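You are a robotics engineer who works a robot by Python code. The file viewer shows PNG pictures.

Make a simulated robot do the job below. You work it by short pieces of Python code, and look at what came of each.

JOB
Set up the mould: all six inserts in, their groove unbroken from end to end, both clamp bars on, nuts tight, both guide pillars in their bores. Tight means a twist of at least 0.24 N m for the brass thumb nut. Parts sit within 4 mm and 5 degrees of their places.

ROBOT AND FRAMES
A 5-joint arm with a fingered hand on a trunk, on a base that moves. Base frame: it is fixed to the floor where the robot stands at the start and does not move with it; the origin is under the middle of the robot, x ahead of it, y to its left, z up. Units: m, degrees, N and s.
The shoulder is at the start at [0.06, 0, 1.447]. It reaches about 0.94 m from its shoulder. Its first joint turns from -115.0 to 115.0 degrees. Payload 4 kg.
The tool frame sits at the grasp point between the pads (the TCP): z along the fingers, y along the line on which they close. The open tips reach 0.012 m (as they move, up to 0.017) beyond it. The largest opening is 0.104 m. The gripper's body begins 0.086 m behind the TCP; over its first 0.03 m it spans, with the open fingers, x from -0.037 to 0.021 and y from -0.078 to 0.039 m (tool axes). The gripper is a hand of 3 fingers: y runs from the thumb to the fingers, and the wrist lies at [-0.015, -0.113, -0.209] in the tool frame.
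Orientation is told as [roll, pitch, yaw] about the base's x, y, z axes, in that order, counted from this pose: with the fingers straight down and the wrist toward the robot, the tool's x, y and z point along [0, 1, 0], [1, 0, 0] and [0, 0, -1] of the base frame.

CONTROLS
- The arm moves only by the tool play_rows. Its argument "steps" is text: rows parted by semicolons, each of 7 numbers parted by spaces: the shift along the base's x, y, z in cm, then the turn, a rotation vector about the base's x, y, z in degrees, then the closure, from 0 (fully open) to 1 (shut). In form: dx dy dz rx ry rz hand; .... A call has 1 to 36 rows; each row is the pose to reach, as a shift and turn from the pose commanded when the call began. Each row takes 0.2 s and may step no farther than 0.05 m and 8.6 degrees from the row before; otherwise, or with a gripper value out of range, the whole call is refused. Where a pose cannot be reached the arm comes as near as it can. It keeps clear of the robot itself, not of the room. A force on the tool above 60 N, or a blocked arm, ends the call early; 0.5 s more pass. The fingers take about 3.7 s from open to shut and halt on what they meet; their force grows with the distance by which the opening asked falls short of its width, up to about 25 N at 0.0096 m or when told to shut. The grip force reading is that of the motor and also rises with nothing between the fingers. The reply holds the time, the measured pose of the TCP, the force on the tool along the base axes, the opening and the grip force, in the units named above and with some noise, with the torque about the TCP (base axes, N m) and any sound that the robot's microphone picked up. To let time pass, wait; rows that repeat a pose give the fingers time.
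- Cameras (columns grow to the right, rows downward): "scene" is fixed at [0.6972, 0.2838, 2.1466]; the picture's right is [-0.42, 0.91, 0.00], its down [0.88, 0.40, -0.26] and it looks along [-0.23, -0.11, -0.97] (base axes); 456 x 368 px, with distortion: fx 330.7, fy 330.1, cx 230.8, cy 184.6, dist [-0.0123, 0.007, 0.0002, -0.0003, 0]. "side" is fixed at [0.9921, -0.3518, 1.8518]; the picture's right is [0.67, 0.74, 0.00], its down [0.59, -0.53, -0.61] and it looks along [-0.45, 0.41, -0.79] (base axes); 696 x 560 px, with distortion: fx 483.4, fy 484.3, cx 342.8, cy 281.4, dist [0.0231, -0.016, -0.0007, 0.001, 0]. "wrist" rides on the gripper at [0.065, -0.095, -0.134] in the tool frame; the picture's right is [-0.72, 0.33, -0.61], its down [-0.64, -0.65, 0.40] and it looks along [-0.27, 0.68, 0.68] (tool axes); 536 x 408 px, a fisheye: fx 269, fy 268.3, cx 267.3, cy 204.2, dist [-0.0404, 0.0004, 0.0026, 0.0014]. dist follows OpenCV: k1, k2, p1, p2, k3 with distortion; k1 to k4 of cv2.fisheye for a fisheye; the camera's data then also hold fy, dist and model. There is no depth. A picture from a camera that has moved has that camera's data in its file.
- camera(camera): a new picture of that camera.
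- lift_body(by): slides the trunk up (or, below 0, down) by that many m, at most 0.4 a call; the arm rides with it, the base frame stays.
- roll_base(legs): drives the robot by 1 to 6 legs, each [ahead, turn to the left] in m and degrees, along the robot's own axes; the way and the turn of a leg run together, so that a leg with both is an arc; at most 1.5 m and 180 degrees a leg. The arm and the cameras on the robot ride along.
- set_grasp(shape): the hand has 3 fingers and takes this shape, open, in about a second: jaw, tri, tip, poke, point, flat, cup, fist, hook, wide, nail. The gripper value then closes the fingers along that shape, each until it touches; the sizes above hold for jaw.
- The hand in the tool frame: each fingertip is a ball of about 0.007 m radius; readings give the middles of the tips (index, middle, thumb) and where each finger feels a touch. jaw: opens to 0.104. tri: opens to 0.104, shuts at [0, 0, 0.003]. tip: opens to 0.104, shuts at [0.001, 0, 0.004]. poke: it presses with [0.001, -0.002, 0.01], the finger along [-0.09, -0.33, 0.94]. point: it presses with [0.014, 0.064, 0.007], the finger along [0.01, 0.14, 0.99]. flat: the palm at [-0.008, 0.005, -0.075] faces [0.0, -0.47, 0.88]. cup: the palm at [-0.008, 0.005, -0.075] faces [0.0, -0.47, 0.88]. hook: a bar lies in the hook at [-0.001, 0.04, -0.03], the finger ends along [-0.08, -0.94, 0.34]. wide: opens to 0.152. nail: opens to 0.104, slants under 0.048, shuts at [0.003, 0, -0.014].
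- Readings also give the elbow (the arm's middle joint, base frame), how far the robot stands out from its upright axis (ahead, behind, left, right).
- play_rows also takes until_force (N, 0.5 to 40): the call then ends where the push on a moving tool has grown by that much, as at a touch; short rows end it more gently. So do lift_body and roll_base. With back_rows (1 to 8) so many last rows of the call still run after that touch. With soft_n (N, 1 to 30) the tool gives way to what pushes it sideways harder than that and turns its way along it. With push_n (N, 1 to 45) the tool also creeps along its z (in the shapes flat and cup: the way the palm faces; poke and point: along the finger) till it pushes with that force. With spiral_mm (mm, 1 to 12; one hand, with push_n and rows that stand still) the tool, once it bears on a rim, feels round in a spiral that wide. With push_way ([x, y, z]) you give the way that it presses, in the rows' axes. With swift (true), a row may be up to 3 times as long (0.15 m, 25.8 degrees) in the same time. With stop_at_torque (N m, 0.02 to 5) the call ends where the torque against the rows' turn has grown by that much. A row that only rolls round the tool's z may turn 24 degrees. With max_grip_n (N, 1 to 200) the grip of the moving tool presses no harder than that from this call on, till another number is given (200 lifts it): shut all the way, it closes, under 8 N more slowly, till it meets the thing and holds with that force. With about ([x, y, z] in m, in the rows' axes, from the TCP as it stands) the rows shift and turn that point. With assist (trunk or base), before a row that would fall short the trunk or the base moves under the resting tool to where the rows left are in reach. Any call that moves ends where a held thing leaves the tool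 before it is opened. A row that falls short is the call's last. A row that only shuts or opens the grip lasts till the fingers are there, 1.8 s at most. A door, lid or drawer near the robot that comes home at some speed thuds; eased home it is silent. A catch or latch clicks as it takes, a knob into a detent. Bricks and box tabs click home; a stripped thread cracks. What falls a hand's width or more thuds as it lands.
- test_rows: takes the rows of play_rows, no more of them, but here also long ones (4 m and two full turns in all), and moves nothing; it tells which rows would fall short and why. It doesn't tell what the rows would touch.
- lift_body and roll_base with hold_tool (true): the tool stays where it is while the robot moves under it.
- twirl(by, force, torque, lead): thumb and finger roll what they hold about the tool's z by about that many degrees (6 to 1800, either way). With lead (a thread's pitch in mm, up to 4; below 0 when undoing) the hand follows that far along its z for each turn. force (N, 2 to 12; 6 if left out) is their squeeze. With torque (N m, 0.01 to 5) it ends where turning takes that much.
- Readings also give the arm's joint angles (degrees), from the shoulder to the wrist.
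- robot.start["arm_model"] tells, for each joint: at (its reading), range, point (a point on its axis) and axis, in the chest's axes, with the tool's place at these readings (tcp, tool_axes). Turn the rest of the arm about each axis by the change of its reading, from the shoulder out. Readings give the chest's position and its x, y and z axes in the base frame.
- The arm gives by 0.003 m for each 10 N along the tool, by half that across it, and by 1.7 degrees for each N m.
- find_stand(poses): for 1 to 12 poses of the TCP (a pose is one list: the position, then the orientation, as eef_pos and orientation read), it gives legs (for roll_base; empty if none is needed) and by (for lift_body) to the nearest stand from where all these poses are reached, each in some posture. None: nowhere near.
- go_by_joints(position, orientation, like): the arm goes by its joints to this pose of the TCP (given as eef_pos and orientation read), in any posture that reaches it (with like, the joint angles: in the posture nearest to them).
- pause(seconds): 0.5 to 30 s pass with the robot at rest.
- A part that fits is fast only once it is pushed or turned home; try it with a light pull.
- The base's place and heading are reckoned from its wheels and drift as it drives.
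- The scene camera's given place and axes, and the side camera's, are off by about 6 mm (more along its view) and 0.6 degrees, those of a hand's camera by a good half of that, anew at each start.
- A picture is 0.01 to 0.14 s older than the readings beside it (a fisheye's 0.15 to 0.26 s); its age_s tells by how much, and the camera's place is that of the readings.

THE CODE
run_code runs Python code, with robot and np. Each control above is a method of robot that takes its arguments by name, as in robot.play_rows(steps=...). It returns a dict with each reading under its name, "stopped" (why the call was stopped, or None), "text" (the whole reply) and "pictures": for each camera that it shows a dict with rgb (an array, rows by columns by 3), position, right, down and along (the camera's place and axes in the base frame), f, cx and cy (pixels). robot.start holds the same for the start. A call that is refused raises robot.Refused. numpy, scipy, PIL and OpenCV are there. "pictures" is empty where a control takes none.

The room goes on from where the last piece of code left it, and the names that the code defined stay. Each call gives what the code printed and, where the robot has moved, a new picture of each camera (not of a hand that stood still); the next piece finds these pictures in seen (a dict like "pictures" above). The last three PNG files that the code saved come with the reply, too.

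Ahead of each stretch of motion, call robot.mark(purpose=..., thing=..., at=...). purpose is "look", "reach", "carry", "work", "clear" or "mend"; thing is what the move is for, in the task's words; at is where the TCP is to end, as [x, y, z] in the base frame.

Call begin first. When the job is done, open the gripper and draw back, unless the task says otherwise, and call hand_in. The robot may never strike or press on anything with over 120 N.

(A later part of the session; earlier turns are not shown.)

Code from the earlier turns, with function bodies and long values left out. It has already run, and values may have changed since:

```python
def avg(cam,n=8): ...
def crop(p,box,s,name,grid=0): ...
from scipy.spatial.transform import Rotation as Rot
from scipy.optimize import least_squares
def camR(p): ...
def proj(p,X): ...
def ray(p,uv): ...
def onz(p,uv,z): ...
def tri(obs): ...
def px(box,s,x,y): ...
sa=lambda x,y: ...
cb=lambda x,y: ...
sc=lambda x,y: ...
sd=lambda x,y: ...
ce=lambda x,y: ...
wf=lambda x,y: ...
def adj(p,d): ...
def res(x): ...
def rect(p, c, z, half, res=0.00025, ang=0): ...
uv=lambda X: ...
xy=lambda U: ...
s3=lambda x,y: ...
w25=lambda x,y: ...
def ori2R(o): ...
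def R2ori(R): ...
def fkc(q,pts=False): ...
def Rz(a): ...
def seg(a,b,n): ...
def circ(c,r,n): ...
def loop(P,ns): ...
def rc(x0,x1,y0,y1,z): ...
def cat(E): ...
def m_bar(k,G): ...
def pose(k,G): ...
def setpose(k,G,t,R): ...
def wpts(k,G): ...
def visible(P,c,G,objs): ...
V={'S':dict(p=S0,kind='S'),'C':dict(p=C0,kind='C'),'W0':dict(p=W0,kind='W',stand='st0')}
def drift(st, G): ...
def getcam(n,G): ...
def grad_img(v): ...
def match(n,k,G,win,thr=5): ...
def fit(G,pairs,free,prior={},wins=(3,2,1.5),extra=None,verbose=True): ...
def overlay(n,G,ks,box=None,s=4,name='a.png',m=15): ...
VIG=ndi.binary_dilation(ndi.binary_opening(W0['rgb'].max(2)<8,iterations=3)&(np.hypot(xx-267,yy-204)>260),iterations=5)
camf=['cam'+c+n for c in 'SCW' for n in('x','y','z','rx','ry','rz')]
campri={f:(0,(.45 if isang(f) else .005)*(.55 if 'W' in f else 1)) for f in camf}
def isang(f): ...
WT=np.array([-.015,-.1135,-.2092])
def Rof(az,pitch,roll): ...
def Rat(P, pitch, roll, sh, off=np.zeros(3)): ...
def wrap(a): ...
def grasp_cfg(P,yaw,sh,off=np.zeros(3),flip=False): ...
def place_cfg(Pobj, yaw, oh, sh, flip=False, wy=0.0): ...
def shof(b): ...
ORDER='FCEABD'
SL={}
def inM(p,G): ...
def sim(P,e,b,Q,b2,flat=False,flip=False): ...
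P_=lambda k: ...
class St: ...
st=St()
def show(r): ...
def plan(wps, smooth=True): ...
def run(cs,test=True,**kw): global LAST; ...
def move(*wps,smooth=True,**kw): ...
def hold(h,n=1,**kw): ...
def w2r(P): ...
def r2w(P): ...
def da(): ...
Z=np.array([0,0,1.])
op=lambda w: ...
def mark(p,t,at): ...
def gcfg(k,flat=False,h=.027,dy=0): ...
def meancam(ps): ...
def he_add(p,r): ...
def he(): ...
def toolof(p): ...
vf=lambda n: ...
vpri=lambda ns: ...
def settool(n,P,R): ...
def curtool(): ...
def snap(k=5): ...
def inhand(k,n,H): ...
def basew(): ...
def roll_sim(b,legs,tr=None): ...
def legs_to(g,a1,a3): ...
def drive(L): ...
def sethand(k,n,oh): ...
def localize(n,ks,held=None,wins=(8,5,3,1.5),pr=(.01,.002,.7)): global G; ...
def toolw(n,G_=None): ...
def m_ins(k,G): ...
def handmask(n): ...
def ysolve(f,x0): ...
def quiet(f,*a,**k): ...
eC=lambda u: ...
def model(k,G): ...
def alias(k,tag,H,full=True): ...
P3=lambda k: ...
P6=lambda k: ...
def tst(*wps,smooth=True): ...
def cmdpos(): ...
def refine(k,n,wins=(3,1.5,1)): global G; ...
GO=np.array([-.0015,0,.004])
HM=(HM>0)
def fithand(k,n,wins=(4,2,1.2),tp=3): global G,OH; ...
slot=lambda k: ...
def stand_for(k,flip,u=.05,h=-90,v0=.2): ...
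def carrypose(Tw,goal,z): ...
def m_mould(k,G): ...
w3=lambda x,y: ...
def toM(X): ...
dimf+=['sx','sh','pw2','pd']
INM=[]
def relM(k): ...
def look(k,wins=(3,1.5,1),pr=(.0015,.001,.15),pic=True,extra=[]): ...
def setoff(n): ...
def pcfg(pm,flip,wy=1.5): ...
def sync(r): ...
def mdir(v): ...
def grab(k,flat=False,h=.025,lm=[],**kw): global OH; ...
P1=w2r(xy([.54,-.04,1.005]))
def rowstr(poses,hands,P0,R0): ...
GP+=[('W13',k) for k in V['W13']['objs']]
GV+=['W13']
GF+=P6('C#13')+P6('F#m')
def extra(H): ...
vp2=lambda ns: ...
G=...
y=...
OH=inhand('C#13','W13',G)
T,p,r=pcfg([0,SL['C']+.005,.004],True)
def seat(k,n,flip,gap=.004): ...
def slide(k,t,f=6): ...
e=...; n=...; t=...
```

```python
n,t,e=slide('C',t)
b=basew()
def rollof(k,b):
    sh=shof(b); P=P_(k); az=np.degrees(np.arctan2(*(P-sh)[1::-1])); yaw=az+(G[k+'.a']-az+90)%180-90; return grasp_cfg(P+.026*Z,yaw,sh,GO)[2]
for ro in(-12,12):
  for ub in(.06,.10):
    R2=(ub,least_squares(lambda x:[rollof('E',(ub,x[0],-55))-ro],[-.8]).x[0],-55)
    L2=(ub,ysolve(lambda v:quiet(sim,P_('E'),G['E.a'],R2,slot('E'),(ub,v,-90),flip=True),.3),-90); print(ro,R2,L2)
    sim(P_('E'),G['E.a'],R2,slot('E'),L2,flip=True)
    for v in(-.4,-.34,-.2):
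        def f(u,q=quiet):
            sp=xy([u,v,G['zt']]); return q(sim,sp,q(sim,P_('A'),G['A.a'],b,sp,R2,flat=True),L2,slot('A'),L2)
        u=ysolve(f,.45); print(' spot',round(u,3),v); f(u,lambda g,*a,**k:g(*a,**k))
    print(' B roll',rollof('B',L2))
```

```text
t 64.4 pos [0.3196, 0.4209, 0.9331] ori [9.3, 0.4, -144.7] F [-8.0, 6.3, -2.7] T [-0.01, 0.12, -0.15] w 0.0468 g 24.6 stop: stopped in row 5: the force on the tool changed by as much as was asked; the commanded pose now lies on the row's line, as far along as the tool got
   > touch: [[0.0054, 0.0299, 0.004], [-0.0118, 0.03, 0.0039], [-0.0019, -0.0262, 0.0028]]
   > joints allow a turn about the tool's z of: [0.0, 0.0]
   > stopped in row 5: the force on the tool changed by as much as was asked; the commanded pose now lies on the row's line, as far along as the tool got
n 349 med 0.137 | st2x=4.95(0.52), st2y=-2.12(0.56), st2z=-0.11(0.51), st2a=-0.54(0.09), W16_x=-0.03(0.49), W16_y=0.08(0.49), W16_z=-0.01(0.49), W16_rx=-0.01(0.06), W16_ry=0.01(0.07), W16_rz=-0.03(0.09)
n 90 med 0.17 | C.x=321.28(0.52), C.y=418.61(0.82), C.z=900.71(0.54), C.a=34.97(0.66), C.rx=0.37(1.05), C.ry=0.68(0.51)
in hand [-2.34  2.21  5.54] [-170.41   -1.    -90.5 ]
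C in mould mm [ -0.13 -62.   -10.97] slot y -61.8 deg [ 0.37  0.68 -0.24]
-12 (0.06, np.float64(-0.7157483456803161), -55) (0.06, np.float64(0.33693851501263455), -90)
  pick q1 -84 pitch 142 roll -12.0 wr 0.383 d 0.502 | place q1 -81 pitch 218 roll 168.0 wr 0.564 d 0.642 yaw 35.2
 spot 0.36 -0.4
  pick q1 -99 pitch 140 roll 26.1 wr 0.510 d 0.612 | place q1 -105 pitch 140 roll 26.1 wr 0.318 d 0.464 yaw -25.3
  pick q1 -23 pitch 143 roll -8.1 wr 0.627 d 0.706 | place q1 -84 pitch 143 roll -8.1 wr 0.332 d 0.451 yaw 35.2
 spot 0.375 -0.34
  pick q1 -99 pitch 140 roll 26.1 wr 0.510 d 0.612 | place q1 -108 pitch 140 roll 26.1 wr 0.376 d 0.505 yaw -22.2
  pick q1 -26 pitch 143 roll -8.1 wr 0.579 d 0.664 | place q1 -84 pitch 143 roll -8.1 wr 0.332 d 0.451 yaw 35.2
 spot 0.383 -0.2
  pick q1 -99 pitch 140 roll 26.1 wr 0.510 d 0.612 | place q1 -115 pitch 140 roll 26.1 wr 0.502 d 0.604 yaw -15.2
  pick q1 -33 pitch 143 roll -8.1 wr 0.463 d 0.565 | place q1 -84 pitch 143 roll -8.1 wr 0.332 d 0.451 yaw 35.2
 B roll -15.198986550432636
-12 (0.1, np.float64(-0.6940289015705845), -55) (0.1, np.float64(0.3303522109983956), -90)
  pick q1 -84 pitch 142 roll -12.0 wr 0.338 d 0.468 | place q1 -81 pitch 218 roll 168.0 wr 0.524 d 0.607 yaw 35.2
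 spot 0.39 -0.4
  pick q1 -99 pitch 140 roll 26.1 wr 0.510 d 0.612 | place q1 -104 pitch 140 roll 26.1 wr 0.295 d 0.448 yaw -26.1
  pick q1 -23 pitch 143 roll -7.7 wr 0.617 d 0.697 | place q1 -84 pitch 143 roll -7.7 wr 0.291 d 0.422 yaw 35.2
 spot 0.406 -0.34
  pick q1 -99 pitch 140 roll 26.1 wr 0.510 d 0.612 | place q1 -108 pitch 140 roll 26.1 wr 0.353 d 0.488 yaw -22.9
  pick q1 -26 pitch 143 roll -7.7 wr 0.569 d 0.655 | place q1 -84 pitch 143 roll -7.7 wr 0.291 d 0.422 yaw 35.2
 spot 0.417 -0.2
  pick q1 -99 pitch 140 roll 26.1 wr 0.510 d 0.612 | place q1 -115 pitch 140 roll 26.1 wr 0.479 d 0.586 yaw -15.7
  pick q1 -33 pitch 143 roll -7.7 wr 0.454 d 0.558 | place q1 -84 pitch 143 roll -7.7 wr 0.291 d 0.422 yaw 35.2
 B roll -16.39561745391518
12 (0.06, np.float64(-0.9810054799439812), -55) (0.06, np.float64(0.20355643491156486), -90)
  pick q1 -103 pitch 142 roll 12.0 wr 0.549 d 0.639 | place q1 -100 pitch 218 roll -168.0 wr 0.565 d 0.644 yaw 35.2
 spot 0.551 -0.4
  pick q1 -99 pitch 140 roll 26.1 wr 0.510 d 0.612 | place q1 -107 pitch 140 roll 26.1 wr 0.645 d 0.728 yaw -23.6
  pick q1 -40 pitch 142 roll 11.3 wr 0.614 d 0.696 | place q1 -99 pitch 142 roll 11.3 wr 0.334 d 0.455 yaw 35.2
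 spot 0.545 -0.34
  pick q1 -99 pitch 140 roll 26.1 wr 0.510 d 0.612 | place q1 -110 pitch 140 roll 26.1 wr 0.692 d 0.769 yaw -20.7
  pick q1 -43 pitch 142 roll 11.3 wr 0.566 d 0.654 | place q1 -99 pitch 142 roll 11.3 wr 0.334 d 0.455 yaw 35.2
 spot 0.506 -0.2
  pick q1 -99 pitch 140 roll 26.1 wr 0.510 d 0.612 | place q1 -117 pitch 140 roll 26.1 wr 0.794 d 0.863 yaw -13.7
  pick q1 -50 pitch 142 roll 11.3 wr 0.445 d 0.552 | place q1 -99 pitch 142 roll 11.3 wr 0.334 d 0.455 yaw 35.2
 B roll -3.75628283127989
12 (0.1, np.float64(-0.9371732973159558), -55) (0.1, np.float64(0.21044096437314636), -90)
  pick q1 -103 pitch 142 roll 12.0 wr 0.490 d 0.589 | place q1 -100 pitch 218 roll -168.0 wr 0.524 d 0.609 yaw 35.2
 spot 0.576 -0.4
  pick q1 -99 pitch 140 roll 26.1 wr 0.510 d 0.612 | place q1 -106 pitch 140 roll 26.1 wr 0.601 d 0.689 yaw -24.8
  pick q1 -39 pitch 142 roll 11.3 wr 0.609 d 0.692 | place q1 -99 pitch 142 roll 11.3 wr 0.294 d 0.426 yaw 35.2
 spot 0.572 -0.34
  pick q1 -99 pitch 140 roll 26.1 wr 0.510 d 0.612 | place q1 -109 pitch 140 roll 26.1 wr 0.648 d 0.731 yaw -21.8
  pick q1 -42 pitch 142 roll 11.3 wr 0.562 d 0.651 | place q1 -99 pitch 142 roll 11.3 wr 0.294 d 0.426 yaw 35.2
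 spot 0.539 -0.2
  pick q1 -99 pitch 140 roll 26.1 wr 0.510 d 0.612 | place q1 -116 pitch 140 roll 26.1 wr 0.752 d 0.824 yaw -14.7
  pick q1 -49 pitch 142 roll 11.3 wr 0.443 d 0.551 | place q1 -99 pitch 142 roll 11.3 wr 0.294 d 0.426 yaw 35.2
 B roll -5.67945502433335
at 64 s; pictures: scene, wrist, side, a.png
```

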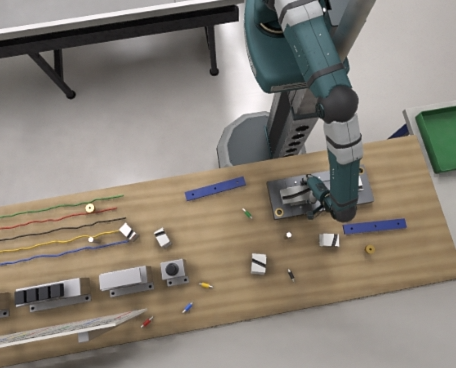

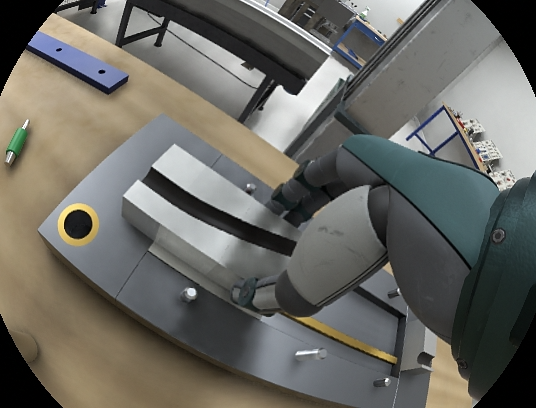

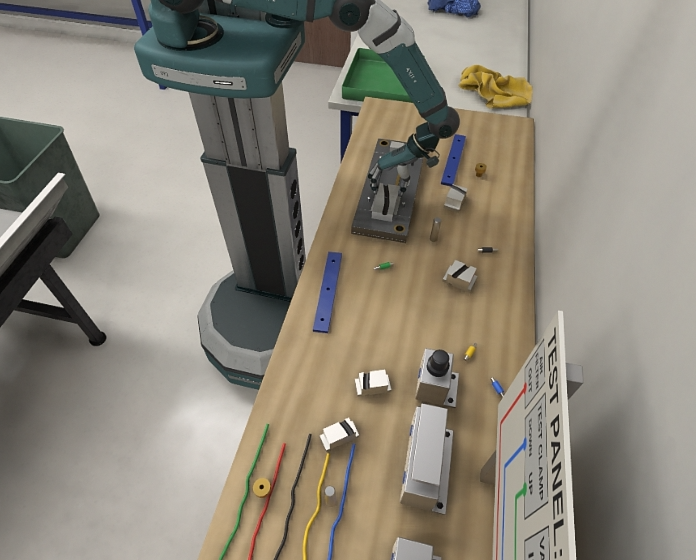

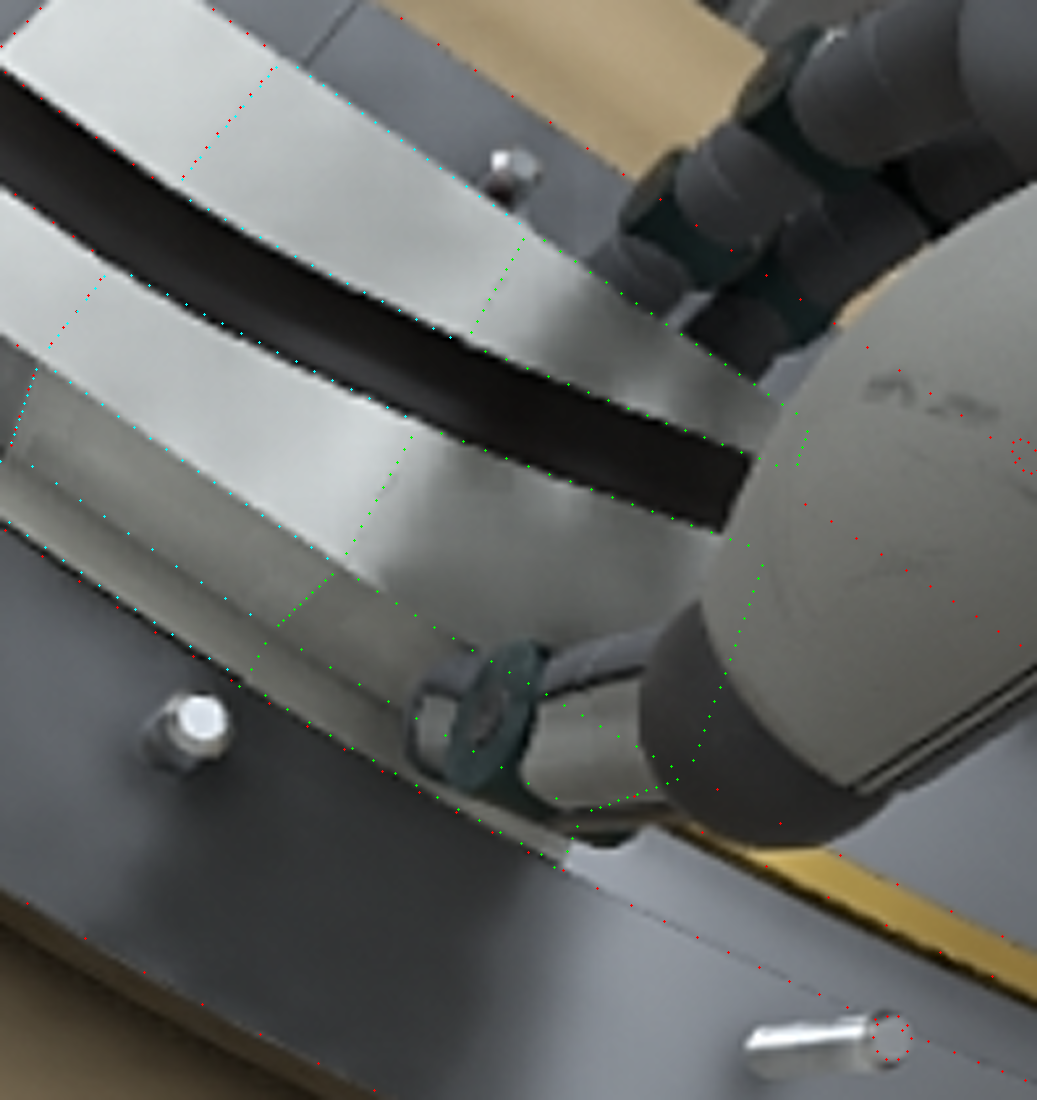

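```python
INM.append('C')
mark('clear','insert',st.P+.06*Z)
move((st.P+mdir([-.0005,.003,0]),None,None,None,.02),smooth=False)
hold(op(.066))
T,p,r=gcfg('A',True,h=.021); print(T,p,r)
mark('reach','insert',T)
P1=w2r(xy([.58,.21,1.0]))
move((st.P+.05*Z,None,None,None,.15),(P1,(st.pitch+p)/2,(st.roll+r)/2,op(.07),.2),(T+.07*Z,p,r,None,.2),(T+.045*Z,None,None,None,.12))
n=snap(); localize(n,['A','bar2','M'],wins=(5,3,1.5),pr=(.003,.002,.2)); refine('A',n); overlay(n,G,['A','bar2','M','B'],(0,0,400,408),3,'a.png')
```

```text
t 65.1 pos [0.3178, 0.4237, 0.9327] ori [9.1, 0.3, -144.4] F [-1.8, 0.0, -2.9] T [-0.04, 0.05, 0.03] w 0.0468 g 25.3 stop: None
   > touch: [[0.0057, 0.0295, 0.0034], [-0.0114, 0.0295, 0.0045], [-0.0003, -0.0259, 0.0034]]
   > joints allow a turn about the tool's z of: [0.0, 0.0]
   err mm [-0.   0.5  0.5] deg [-0.05  0.1   0.12]
t 66.2 pos [0.3171, 0.424, 0.933] ori [9.2, 0.4, -144.3] F [0.6, 0.2, 0.8] T [0.01, 0.01, -0.04] w 0.0674 g 0.1 stop: None
   > mean force: [-0.8, -0.33, -1.06]
   > joints allow a turn about the tool's z of: [0.0, 0.0]
   err mm [-0.7  0.8  0.8] deg [-0.07 -0.04  0.22]
[0.438  0.5747 0.9078] 139.96532368975926 26.240282259535036
Traceback (most recent call last):
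  File "code37", line 9, in <module>
    move((st.P+.05*Z,None,None,None,.15),(P1,(st.pitch+p)/2,(st.roll+r)/2,op(.07),.2),(T+.07*Z,p,r,None,.2),(T+.045*Z,None,None,None,.12))
    ~~~~^^^^^^^^^^^^^^^^^^^^^^^^^^^^^^^^^^^^^^^^^^^^^^^^^^^^^^^^^^^^^^^^^^^^^^^^^^^^^^^^^^^^^^^^^^^^^^^^^^^^^^^^^^^^^^^^^^^^^^^^^^^^^^^^^^
  File "code10", line 41, in move
    def move(*wps,smooth=True,**kw): return run(plan(wps,smooth),**kw)
                                            ~~~^^^^^^^^^^^^^^^^^^^^^^^
  File "code10", line 35, in run
    if not t.startswith('every'): raise RuntimeError(t)
                                  ^^^^^^^^^^^^^^^^^^^^^
RuntimeError: would fall short: row 11, 12, 13, 14, 15, 16, 17 (row 11: the arm would meet the robot's body; short by 0.005 m and 5.0 degrees; another posture of the arm reaches the last pose; with assist the robot looks for a place from which the rows are in reach)
fingertips at the last pose, as now bent (base frame): [[0.473, 0.597, 0.951], [0.479, 0.582, 0.947], [0.399, 0.559, 0.95]]
at 66 s; pictures: scene, wrist, side
```

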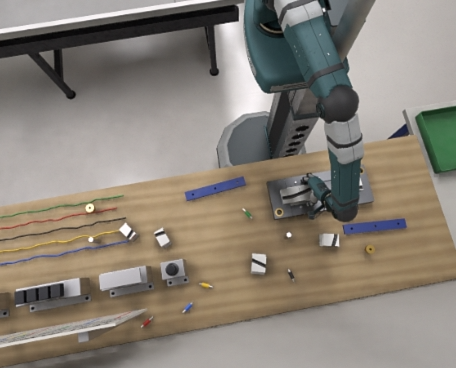

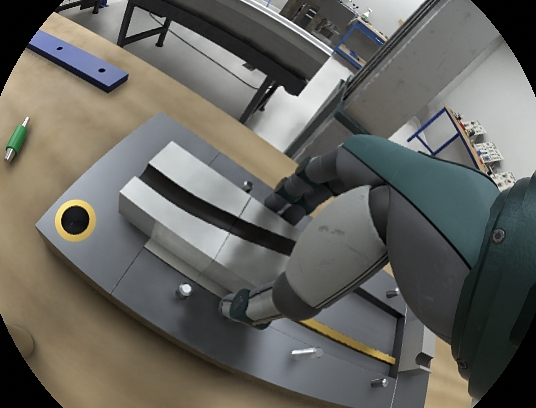

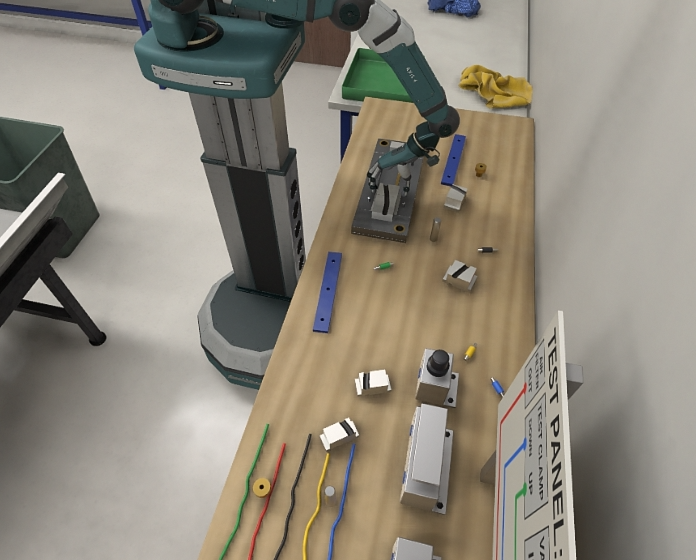

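```python
P1=w2r(xy([.57,.15,1.0]))
move((st.P+.05*Z,None,None,None,.15),(P1,(st.pitch+p)/2,(st.roll+r)/2,op(.07),.2),(T+.07*Z,p,r,None,.2),(T+.045*Z,None,None,None,.12))
n=snap(); localize(n,['A','bar2','M'],wins=(5,3,1.5),pr=(.003,.002,.2)); refine('A',n); overlay(n,G,['A','bar2','M','B'],(0,0,400,408),3,'a.png')
def rel(q1,wr,z,p=143,ro=0):
    az=st.base[2]-q1; R=Rof(az,p,ro); P=st.sh+Rz(az)@[wr,0,0]-R@WT; P[2]=z; return (P,p,ro,None,.22)
for a in[(-103,.35,.91),(-105,.35,.91),(-107,.35,.91),(-103,.35,1.0),(-105,.35,1.0),(-84,.29,1.0),(-84,.27,1.0),(-90,.25,.97),(-90,.23,.95)]: print(a,tst(rel(*a)))
```

```text
t 73.0 pos [0.4363, 0.575, 0.9534] ori [16.6, 0.1, 23.5] F [0.3, -0.5, -0.5] T [0.01, 0.0, 0.03] w 0.0687 g 0.0 stop: None
   > joints allow a turn about the tool's z of: [0.0, 0.0]
   err mm [-1.7  0.3  0.6] deg [0.03 0.12 0.16]
n 265 med 0.138 | st2x=4.41(0.68), st2y=-2.42(0.63), st2z=-0.00(0.55), st2a=-0.57(0.11), W17_x=-0.02(0.49), W17_y=-0.01(0.49), W17_z=-0.00(0.49), W17_rx=0.00(0.10), W17_ry=0.04(0.11), W17_rz=-0.01(0.10)
n 117 med 0.146 | A.x=444.11(0.12), A.y=570.89(0.08), A.a=292.79(0.20)
(-103, 0.35, 0.91) every row is in reach /7
(-105, 0.35, 0.91) every row is in reach /7
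(-107, 0.35, 0.91) would fall short: row 7 (row 7: the arm would meet the robot's body; short by 0.01 m and 2.0 degrees; no clear posture reaches the last pose from here /7
(-103, 0.35, 1.0) every row is in reach /7
(-105, 0.35, 1.0) every row is in reach /7
(-84, 0.29, 1.0) every row is in reach /9
(-84, 0.27, 1.0) every row is in reach /9
(-90, 0.25, 0.97) every row is in reach /9
(-90, 0.23, 0.95) every row is in reach /10
at 73 s; pictures: scene, wrist, side, a.png
```

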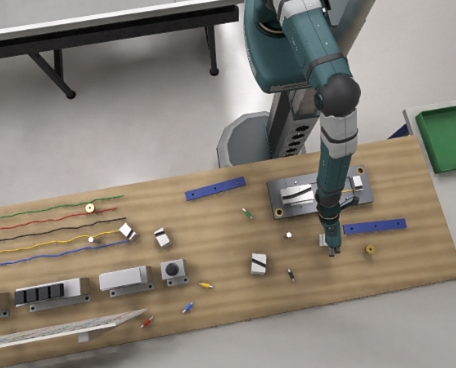

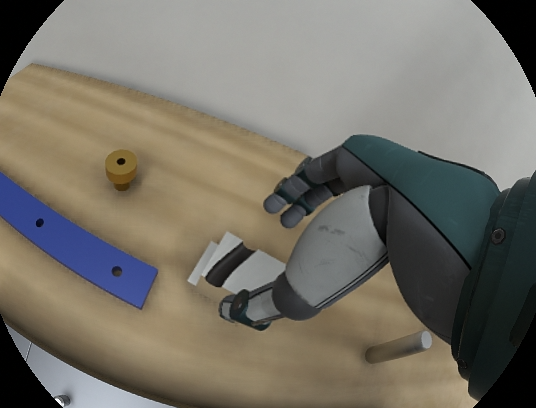

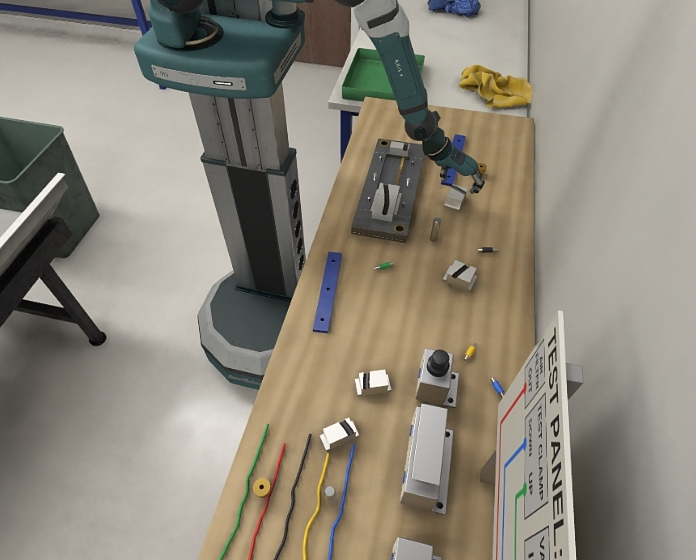

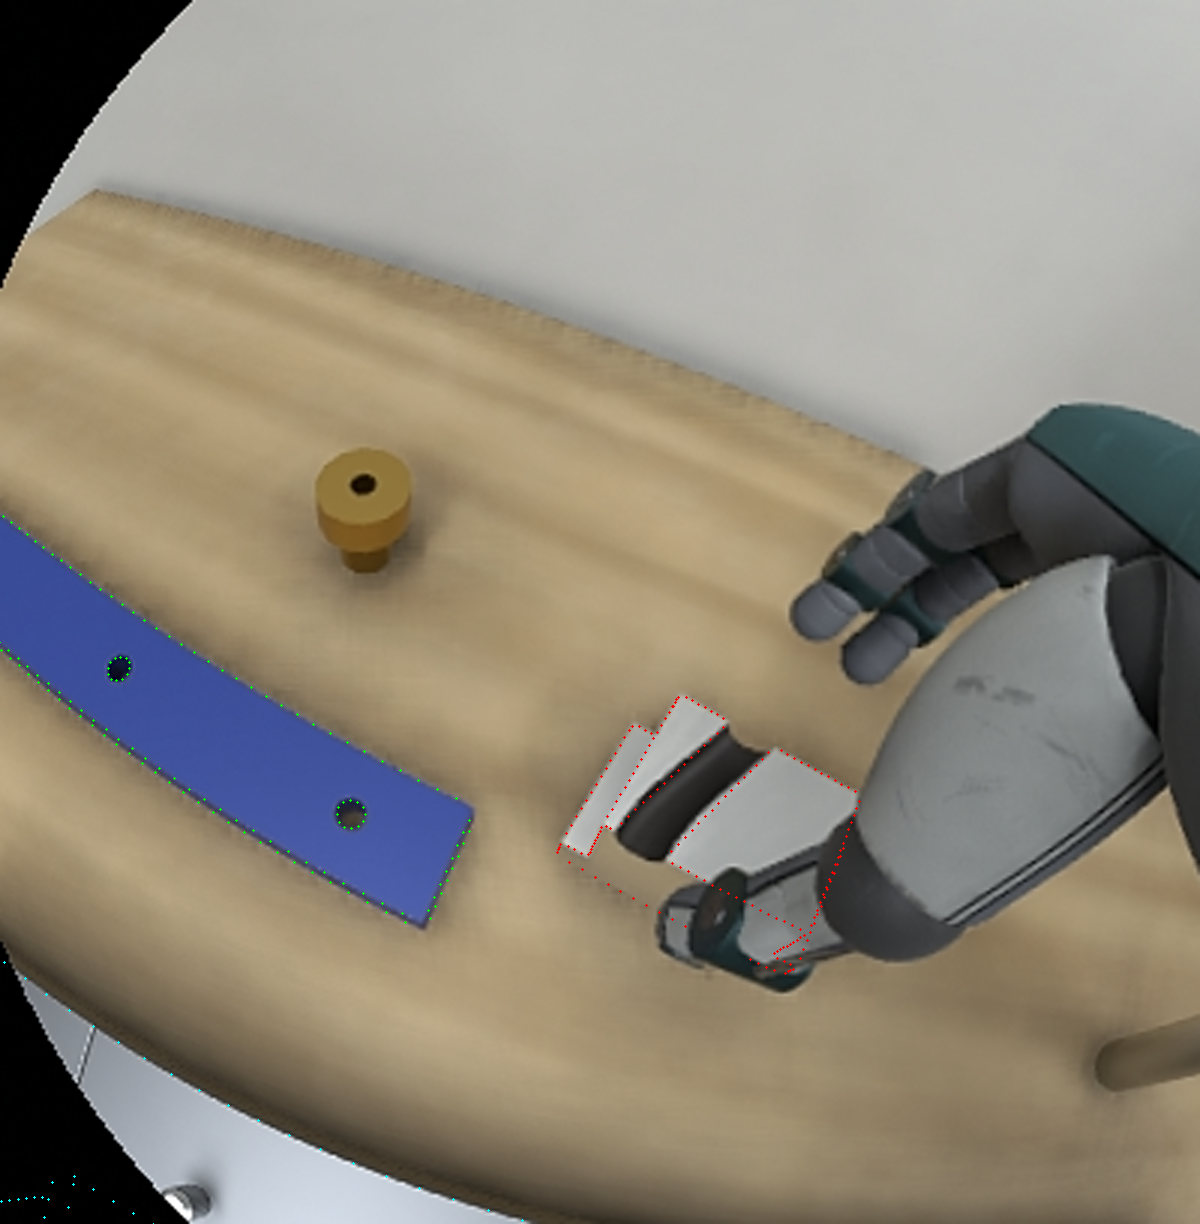

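```python
n=grab('A',True,.021,lm=['bar2'])
ub=.095; R2=(ub,least_squares(lambda x:[rollof('E',(ub,x[0],-48))+11.5],[-.8]).x[0],-48)
def planA(R2,v=-.365,ub=.095):
    L2=(ub,ysolve(lambda v:quiet(sim,P_('E'),G['E.a'],R2,inM([0,SL['E']+.003,0],G),(ub,v,-90),flip=True),.3),-90)
    def f(u,q=quiet):
        sp=xy([u,v,G['zt']]); return q(sim,sp,place_cfg(sp,0,OH,shof(R2))[3][2],L2,inM([0,SL['A']+.003,0],G),L2)
    u=ysolve(f,.42); print(R2,L2,'spot',u,v); f(u,lambda g,*a,**k:g(*a,**k)); sim(P_('E'),G['E.a'],R2,slot('E'),L2,flip=True); return L2,xy([u,v,G['zt']])
L2,spA=planA(R2)
L=legs_to(R2,.15,.09)
T2,p2,r2,eu=place_cfg(spA,0,OH,shof(R2)); Tc=carrypose(T2,R2,1.005); print(uv(Tc))
mark('carry','insert',w2r(T2))
move((st.P+.08*Z,None,None,None,.12),(Tc,p2,r2,None,.2))
drive(L)
n=snap(); localize(n,['bar1','D','B'],'A',wins=(10,6,3,1.5)); fithand('A',n); overlay(n,G,['A','bar1','D','B','E','M'],(0,0,400,408),3,'a.png'); print(basew())
L2,spA=planA(basew())
```

```text
t 74.4 pos [0.4363, 0.5746, 0.9073] ori [16.5, 0.2, 23.5] F [0.8, 0.3, 0.7] T [-0.01, -0.01, 0.02] w 0.0687 g 0.0 stop: None
   > joints allow a turn about the tool's z of: [0.0, 0.0]
   err mm [-2.2 -0.5 -0.3] deg [-0.07  0.19  0.14]
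t 76.3 pos [0.4362, 0.5746, 0.9068] ori [16.5, 0.2, 23.5] F [0.3, 0.2, 0.6] T [0.02, 0.0, 0.0] w 0.0359 g 25.4 stop: None
   > mean force: [0.04, 0.01, 0.04]
   > touch: [[0.0065, 0.0205, 0.0039], [-0.011, 0.0212, 0.0041], [0.0, -0.0241, 0.0029]]
   > joints allow a turn about the tool's z of: [0.0, 0.0]
   err mm [-2.3 -0.5 -0.8] deg [-0.07  0.19  0.14]
n 112 med 0.122 | st2x=4.19(0.61), st2y=-3.29(0.56), st2z=0.19(0.57), st2a=-0.59(0.08), W18_x=-0.02(0.48), W18_y=-0.10(0.48), W18_z=0.05(0.46), W18_rx=0.00(0.11), W18_ry=0.01(0.11), W18_rz=-0.03(0.09)
n 114 med 0.131 | A.x=442.27(0.42), A.y=569.88(0.25), A.z=882.87(0.55), A.a=-67.35(0.20), A.rx=0.54(0.32), A.ry=-0.05(0.26)
in hand [ 0.55 -0.56 -1.32] [-179.3    16.55 -179.83]
(0.095, np.float64(-0.7021480638056314), -48) (0.095, np.float64(0.3316210879959538), -90) spot 0.39793078145165883 -0.365
  pick q1 -25 pitch 143 roll -7.4 wr 0.592 d 0.675 | place q1 -84 pitch 143 roll -7.4 wr 0.296 d 0.418 yaw 35.2
  pick q1 -77 pitch 142 roll -11.5 wr 0.339 d 0.469 | place q1 -81 pitch 218 roll 168.5 wr 0.529 d 0.611 yaw 34.8
legs [[0.15, 1.21], [0.6211, 0.0], [0.09, 41.59]] u range 0.058 0.095
[0.5086 0.196  1.005 ]
t 78.7 pos [0.3066, 0.451, 1.0056] ori [16.7, 0.6, 23.3] F [-0.5, -0.2, -2.7] T [0.01, 0.02, -0.03] w 0.0334 g 24.9 stop: None
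   > touch: [[0.0055, 0.0213, 0.0041], [-0.0113, 0.021, 0.004], [0.0001, -0.0227, 0.0026]]
   > joints allow a turn about the tool's z of: [0.0, 0.0]
   err mm [ 2.4 -1.3  0.6] deg [ 0.15  0.02 -0.32]
t 85.2 pos [0.5364, -0.065, 1.0051] ori [16.4, 0.7, 66.5] F [0.2, 0.2, -2.7] T [0.01, 0.0, -0.01] w 0.0337 g 24.9 stop: None
   > touch: [[0.0052, 0.0209, 0.0045], [-0.0112, 0.0215, 0.0047], [0.0005, -0.0227, 0.0026]]
base [  0.093   -0.7072 -48.3948] [-100.0, 64.5, 0.0, 119.5, 0.0, -43.4, 26.5]
n 379 med 0.124 | st3x=12.47(1.40), st3y=-0.89(0.73), st3z=-0.30(0.82), st3a=-1.39(0.13), W19_x=0.02(0.50), W19_y=0.01(0.50), W19_z=-0.02(0.49), W19_rx=-0.03(0.08), W19_ry=0.02(0.08), W19_rz=-0.04(0.12)
n 114 med 0.13 | A.x=535.61(0.15), A.y=-72.32(0.34), A.z=979.37(0.48), A.a=-25.21(0.20), A.rx=-0.31(0.30), A.ry=-0.40(0.27)
in hand [ 0.35 -0.61 -0.6 ] [-179.49   16.84 -179.66]
[  0.0884  -0.7041 -49.1919]
[  0.0884  -0.7041 -49.1919] (0.095, np.float64(0.3324932414115051), -90) spot 0.3919891936640522 -0.365
  pick q1 -24 pitch 143 roll -7.5 wr 0.590 d 0.673 | place q1 -84 pitch 143 roll -7.5 wr 0.296 d 0.418 yaw 35.2
  pick q1 -78 pitch 142 roll -11.7 wr 0.347 d 0.475 | place q1 -81 pitch 218 roll 168.3 wr 0.529 d 0.611 yaw 34.8
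at 85 s; pictures: scene, wrist, side, a.png
```

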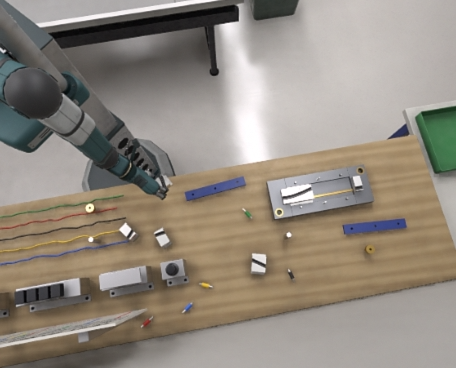

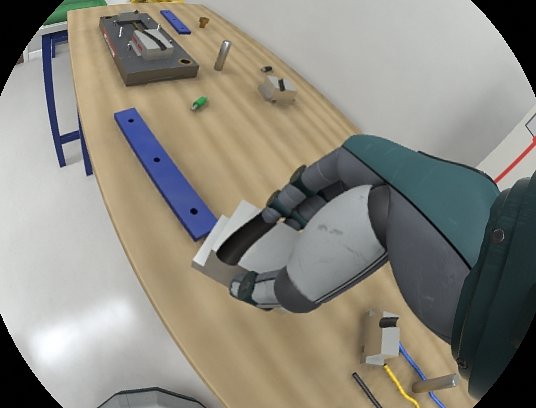

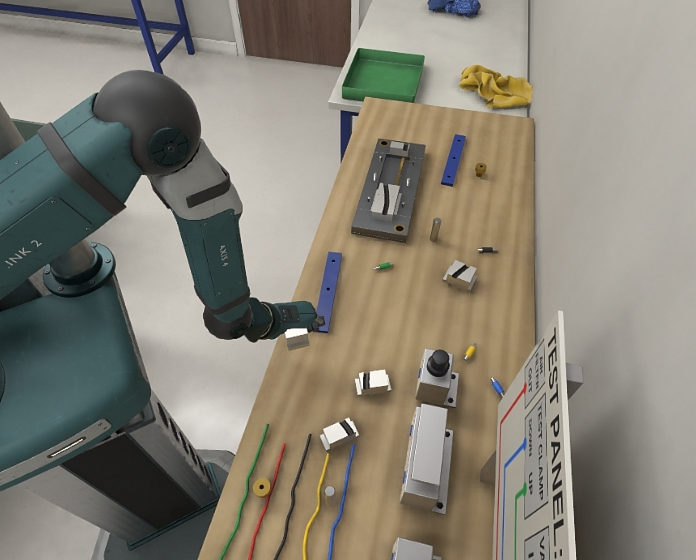

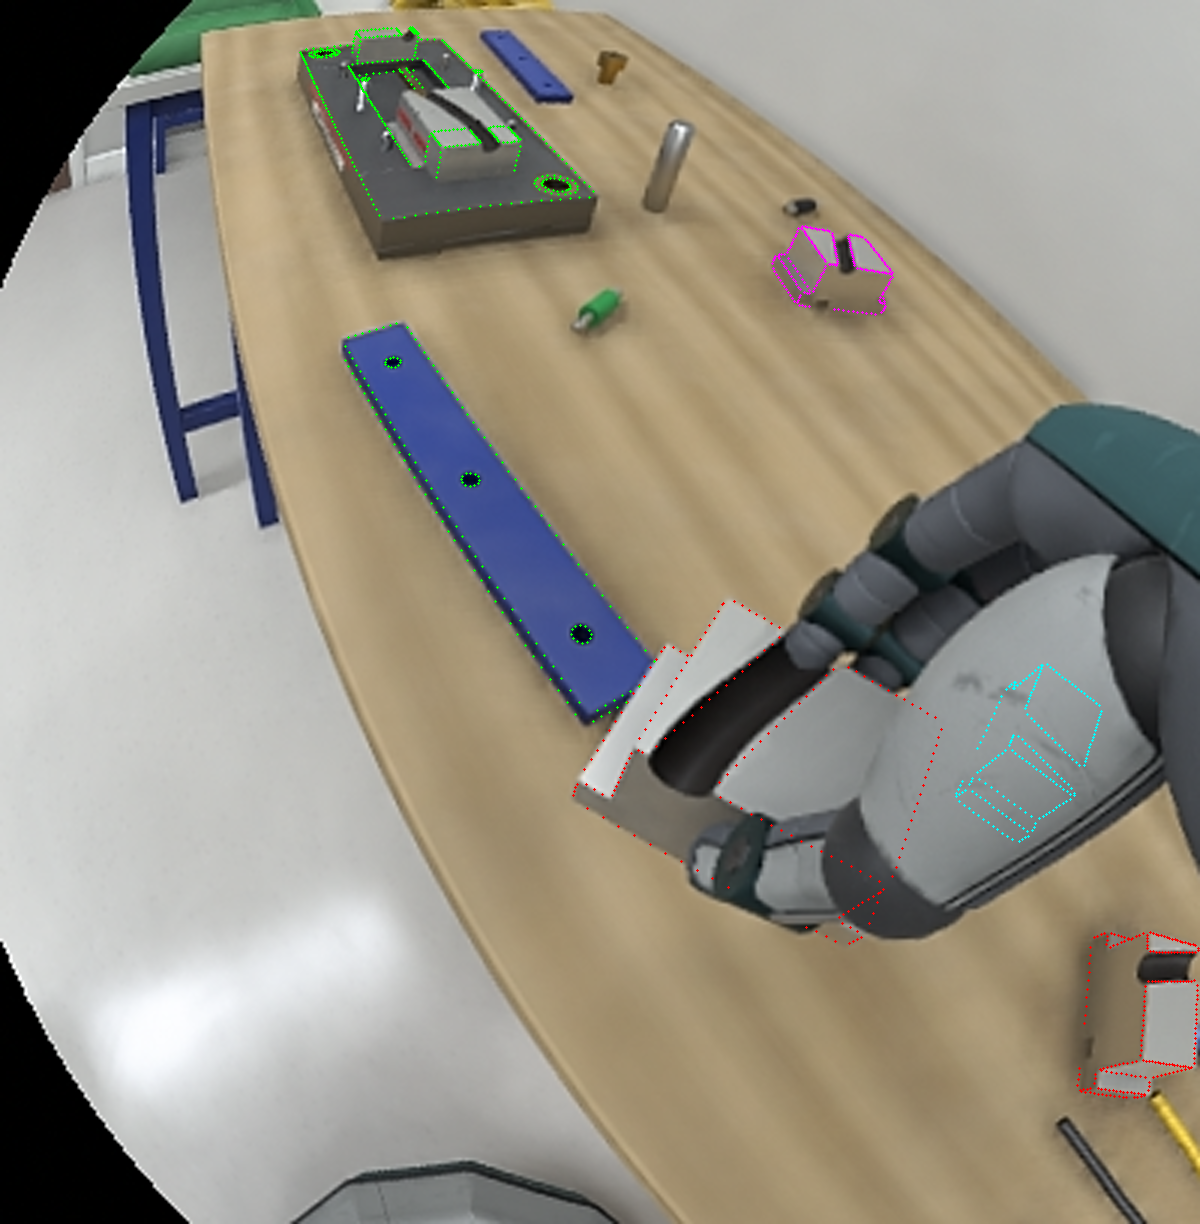

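```python
print('feet',uv(onz(getcam(n,G),[w3(188,498),w3(268,524)],0)))
spA=xy([.395,-.362,G['zt']])
T,p,r,eu=place_cfg(w2r(spA),0,OH,st.sh); print(T,p,r,eu)
move((T+.04*Z,p,r,None,.15),(T+.006*Z,None,None,None,.08))
move((T-.005*Z,None,None,None,.012),until_force=4,smooth=False)
n=snap(); localize(n,['bar1','B'],'A',wins=(3,1.5),pr=(.001,.001,.1)); fithand('A',n)
assert abs(G['A.z']-G['zt'])<.002
for s in('.z','.rx','.ry'): G.pop('A'+s)
mark('clear','insert',st.P+.06*Z)
hold(op(.062))
T,p,r=gcfg('E',h=.025); print(T,p,r)
mark('reach','insert',T)
move((st.P+.07*Z,None,None,None,.15),(T+.07*Z,p,r,op(.078),.22),(T+.035*Z,None,None,None,.12))
n=snap(); localize(n,['E','D','bar1'],wins=(5,3,1.5),pr=(.003,.002,.2)); refine('E',n); overlay(n,G,['E','D','bar1','A'],(0,0,400,408),3,'a.png')
```

```text
feet [[0.2442 0.7504 0.    ]
 [0.39   0.6194 0.    ]]
[ 0.5321 -0.0629  0.908 ] 140.23521568739963 26.93388408860534 [  0.      -0.     -23.5025]
t 86.9 pos [0.5312, -0.0624, 0.9136] ori [17.1, 0.5, 66.5] F [0.1, 0.2, -2.3] T [0.01, -0.02, 0.0] w 0.0342 g 25.5 stop: None
   > touch: [[0.006, 0.0208, 0.004], [-0.0114, 0.0212, 0.0039], [0.0002, -0.0231, 0.0028]]
   > joints allow a turn about the tool's z of: [0.0, 0.0]
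   err mm [-0.9  0.5 -0.4] deg [ 0.02  0.27 -0.33]
t 88.3 pos [0.532, -0.0632, 0.9079] ori [16.9, 0.6, 66.6] F [0.4, -0.1, -2.0] T [0.02, -0.03, 0.04] w 0.0345 g 24.7 stop: stopped in row 5: the force on the tool changed by as much as was asked; the commanded pose now lies on the row's line, as far along as the tool got
   > touch: [[0.0046, 0.0203, 0.0034], [-0.0114, 0.0213, 0.0041], [0.0002, -0.0225, 0.0035]]
   > joints allow a turn about the tool's z of: [0.0, 0.0]
   > stopped in row 5: the force on the tool changed by as much as was asked; the commanded pose now lies on the row's line, as far along as the tool got
n 388 med 0.129 | st3x=12.42(0.70), st3y=-0.65(0.51), st3z=0.08(0.59), st3a=-1.42(0.06), W20_x=-0.01(0.47), W20_y=0.06(0.45), W20_z=0.02(0.46), W20_rx=0.06(0.06), W20_ry=-0.06(0.06), W20_rz=-0.05(0.07)
n 114 med 0.158 | A.x=530.87(0.20), A.y=-70.20(0.44), A.z=883.08(0.55), A.a=-25.60(0.22), A.rx=0.27(0.33), A.ry=0.13(0.29)
in hand [ 0.2  -1.14 -1.04] [-178.99   16.74 -179.18]
t 89.5 pos [0.5307, -0.0625, 0.9072] ori [17.0, 0.5, 66.6] F [-0.4, 0.7, 0.1] T [-0.02, 0.03, 0.02] w 0.0608 g 0.1 stop: None
   > mean force: [0.23, -0.13, -0.35]
   > joints allow a turn about the tool's z of: [0.0, 0.0]
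   err mm [-1.2  0.2 -0.5] deg [ 0.09  0.07 -0.12]
[ 0.7334 -0.1129  0.9111] 142.39168144488556 -11.981122117638819
t 92.8 pos [0.7334, -0.1136, 0.9459] ori [-7.4, -0.2, 74.4] F [0.3, -0.1, -0.2] T [0.03, -0.02, -0.01] w 0.0752 g 0.1 stop: None
   > joints allow a turn about the tool's z of: [0.0, 0.0]
   err mm [-0.  -0.7 -0.2] deg [ 0.16 -0.17 -0.08]
n 455 med 0.188 | st3x=13.55(1.19), st3y=-0.84(0.81), st3z=-0.72(0.56), st3a=-1.48(0.10), W21_x=0.03(0.49), W21_y=-0.01(0.49), W21_z=-0.04(0.49), W21_rx=0.05(0.08), W21_ry=0.02(0.06), W21_rz=-0.04(0.10)
n 186 med 0.133 | E.x=733.18(0.09), E.y=-125.00(0.07), E.a=253.17(0.20)
at 93 s; pictures: scene, wrist, side, a.png
```

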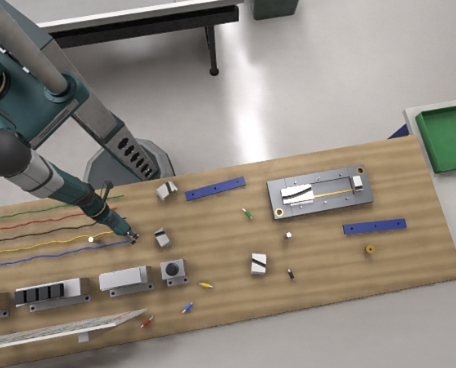

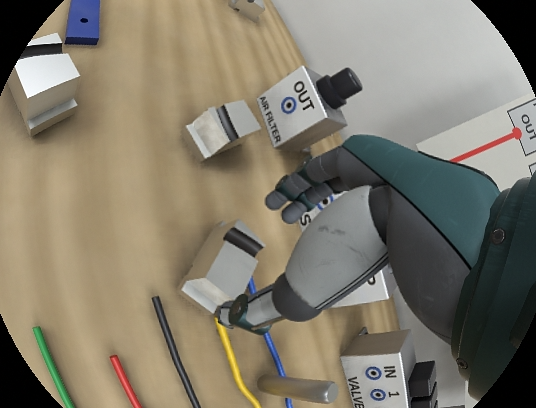

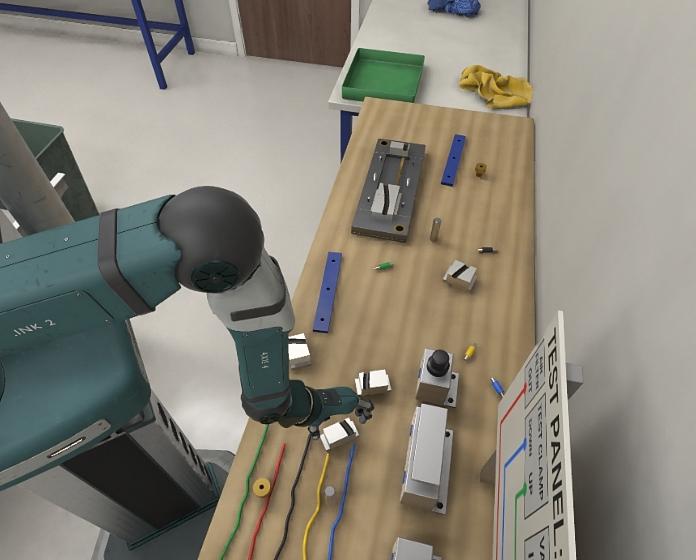

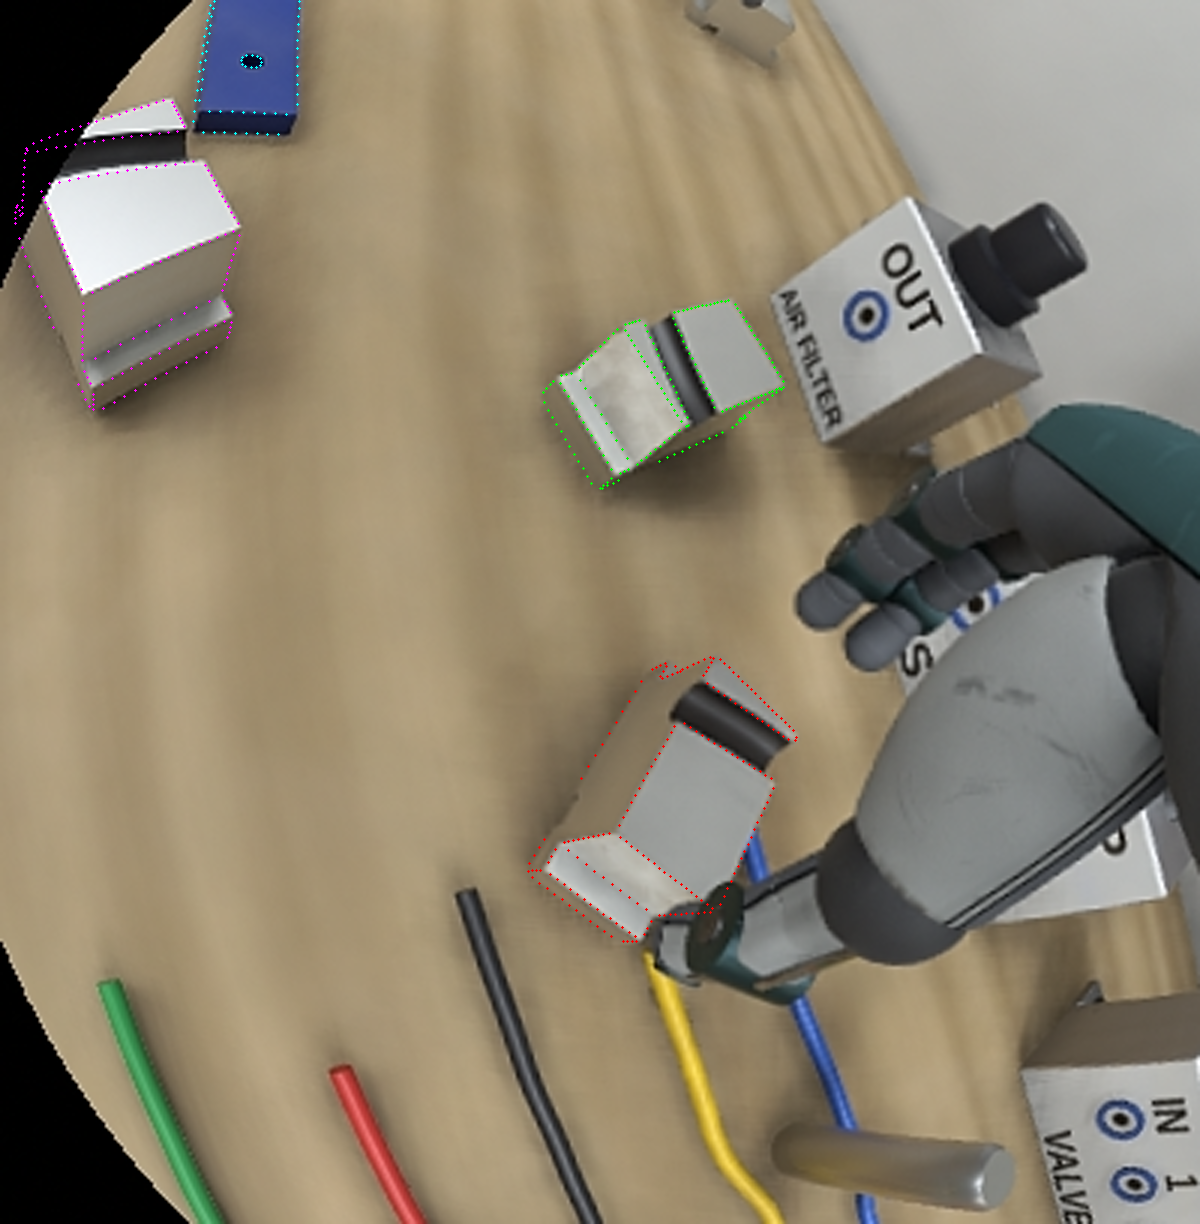

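```python
GO=np.array([-.002,0,.004])
n=grab('E',lm=['D','bar1'])
def stand_for(k,flip,u=.05,h=-90,v0=.2,gap=.003): return (u,ysolve(lambda v:place_cfg(inM([0,SL[k]+gap,0],G),0,OH,shof((u,v,h)),flip)[3][2],v0),h)
L2=stand_for('E',True,.092); print(L2); sim(P_('A'),G['A.a'],L2,slot('A'),L2)
def legs2(g,a1):
    b=basew(); mk=lambda x:[[a1,x[0]],[x[1],0.]]
    x=least_squares(lambda x:(roll_sim(b,mk(x))-g)[:2],[-90-b[2],b[1]-g[1]]).x; L=[[round(float(a),4),round(float(t),2)] for a,t in mk(x)]; print(L,roll_sim(b,L)); return L
L=legs2(L2,-.02)
mark('carry','insert',w2r(slot('E'))+.03*Z)
move((st.P+.105*Z,None,None,None,.15))
drive(L)
n=snap(); localize(n,['M','bar2'],'E',wins=(14,10,6,3,1.5),pr=(.015,.002,1)); fithand('E',n); overlay(n,G,['M','E','bar2','C','F'],(0,0,400,408),3,'a.png'); print(basew())
st.off=np.zeros(3); T,p,r=pcfg([0,SL['E']+.007,.04],True,wy=0); sim(P_('A'),G['A.a'],basew(),slot('A'),basew())
```

```text
t 94.2 pos [0.7328, -0.1129, 0.9127] ori [-7.4, -0.3, 74.5] F [0.0, 0.2, -0.3] T [-0.01, -0.03, 0.0] w 0.0752 g 0.1 stop: None
   > joints allow a turn about the tool's z of: [0.0, 0.0]
   err mm [ 0.4 -0.7  0.9] deg [ 0.26 -0.19 -0.15]
t 96.0 pos [0.7327, -0.113, 0.9126] ori [-7.3, -0.2, 74.5] F [0.1, 0.3, -0.5] T [-0.02, 0.01, -0.01] w 0.0474 g 25.1 stop: None
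   > mean force: [-0.06, -0.19, 0.05]
   > touch: [[0.0057, 0.027, 0.0041], [-0.0104, 0.0263, 0.0027], [0.0001, -0.0285, 0.0026]]
   > joints allow a turn about the tool's z of: [0.0, 0.0]
   err mm [ 0.3 -0.8  0.8] deg [ 0.19 -0.07 -0.15]
n 227 med 0.232 | st3x=13.33(0.84), st3y=-0.53(0.71), st3z=-0.32(0.56), st3a=-1.55(0.08), W22_x=-0.02(0.48), W22_y=0.03(0.48), W22_z=-0.08(0.46), W22_rx=-0.02(0.10), W22_ry=0.01(0.08), W22_rz=-0.10(0.09)
n 147 med 0.177 | E.x=732.79(0.32), E.y=-126.33(0.24), E.z=883.33(0.29), E.a=-107.21(0.25), E.rx=0.13(0.36), E.ry=-0.08(0.30)
in hand [-2.58 -0.36  2.79] [172.83   0.18 -89.88]
(0.092, np.float64(0.3313850037638609), -90)
  pick q1 -25 pitch 143 roll -5.8 wr 0.589 d 0.672 | place q1 -84 pitch 143 roll -5.8 wr 0.299 d 0.428 yaw 33.5
[[-0.02, -41.23], [-1.0162, 0.0]] [  0.092    0.3314 -90.6766]
t 97.7 pos [0.731, -0.1113, 1.0172] ori [-7.3, -0.3, 74.5] F [0.2, 0.3, -1.0] T [0.02, 0.01, 0.0] w 0.0465 g 25.3 stop: None
   > touch: [[0.0065, 0.0273, 0.0041], [-0.0108, 0.0269, 0.0028], [-0.0001, -0.0298, 0.0025]]
   > joints allow a turn about the tool's z of: [0.0, 0.0]
   err mm [-1.4  0.9  0.4] deg [ 0.29 -0.09 -0.15]
t 104.9 pos [0.3381, 0.4574, 1.0167] ori [-7.2, -0.4, 32.7] F [-1.3, 0.7, -1.9] T [0.04, 0.0, 0.01] w 0.0452 g 25.3 stop: None
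   > touch: [[0.005, 0.0267, 0.0042], [-0.0124, 0.0272, 0.0035], [-0.0012, -0.029, 0.0029]]
base [  0.1015   0.3282 -91.1466] [-77.7, 60.4, 0.0, 120.6, 0.0, -38.9, -11.9]
n 522 med 0.128 | st4x=13.73(0.57), st4y=-5.67(0.56), st4z=0.01(0.51), st4a=-1.89(0.12), W23_x=0.00(0.50), W23_y=-0.01(0.50), W23_z=0.00(0.49), W23_rx=-0.07(0.03), W23_ry=0.00(0.06), W23_rz=-0.01(0.12)
n 147 med 0.171 | E.x=352.88(0.25), E.y=446.53(0.17), E.z=988.43(0.24), E.a=-148.95(0.20), E.rx=-0.39(0.28), E.ry=0.28(0.28)
in hand [-3.27 -0.66  3.12] [172.33   0.03 -90.24]
[  0.0996   0.3262 -91.487 ]
plan tilt/yaw [0.   0.   1.86] pitch 217.7 roll 167.4
  pick q1 -26 pitch 143 roll -6.1 wr 0.581 d 0.666 | place q1 -86 pitch 143 roll -6.1 wr 0.293 d 0.423 yaw 34.4
at 105 s; pictures: scene, wrist, side, a.png
```

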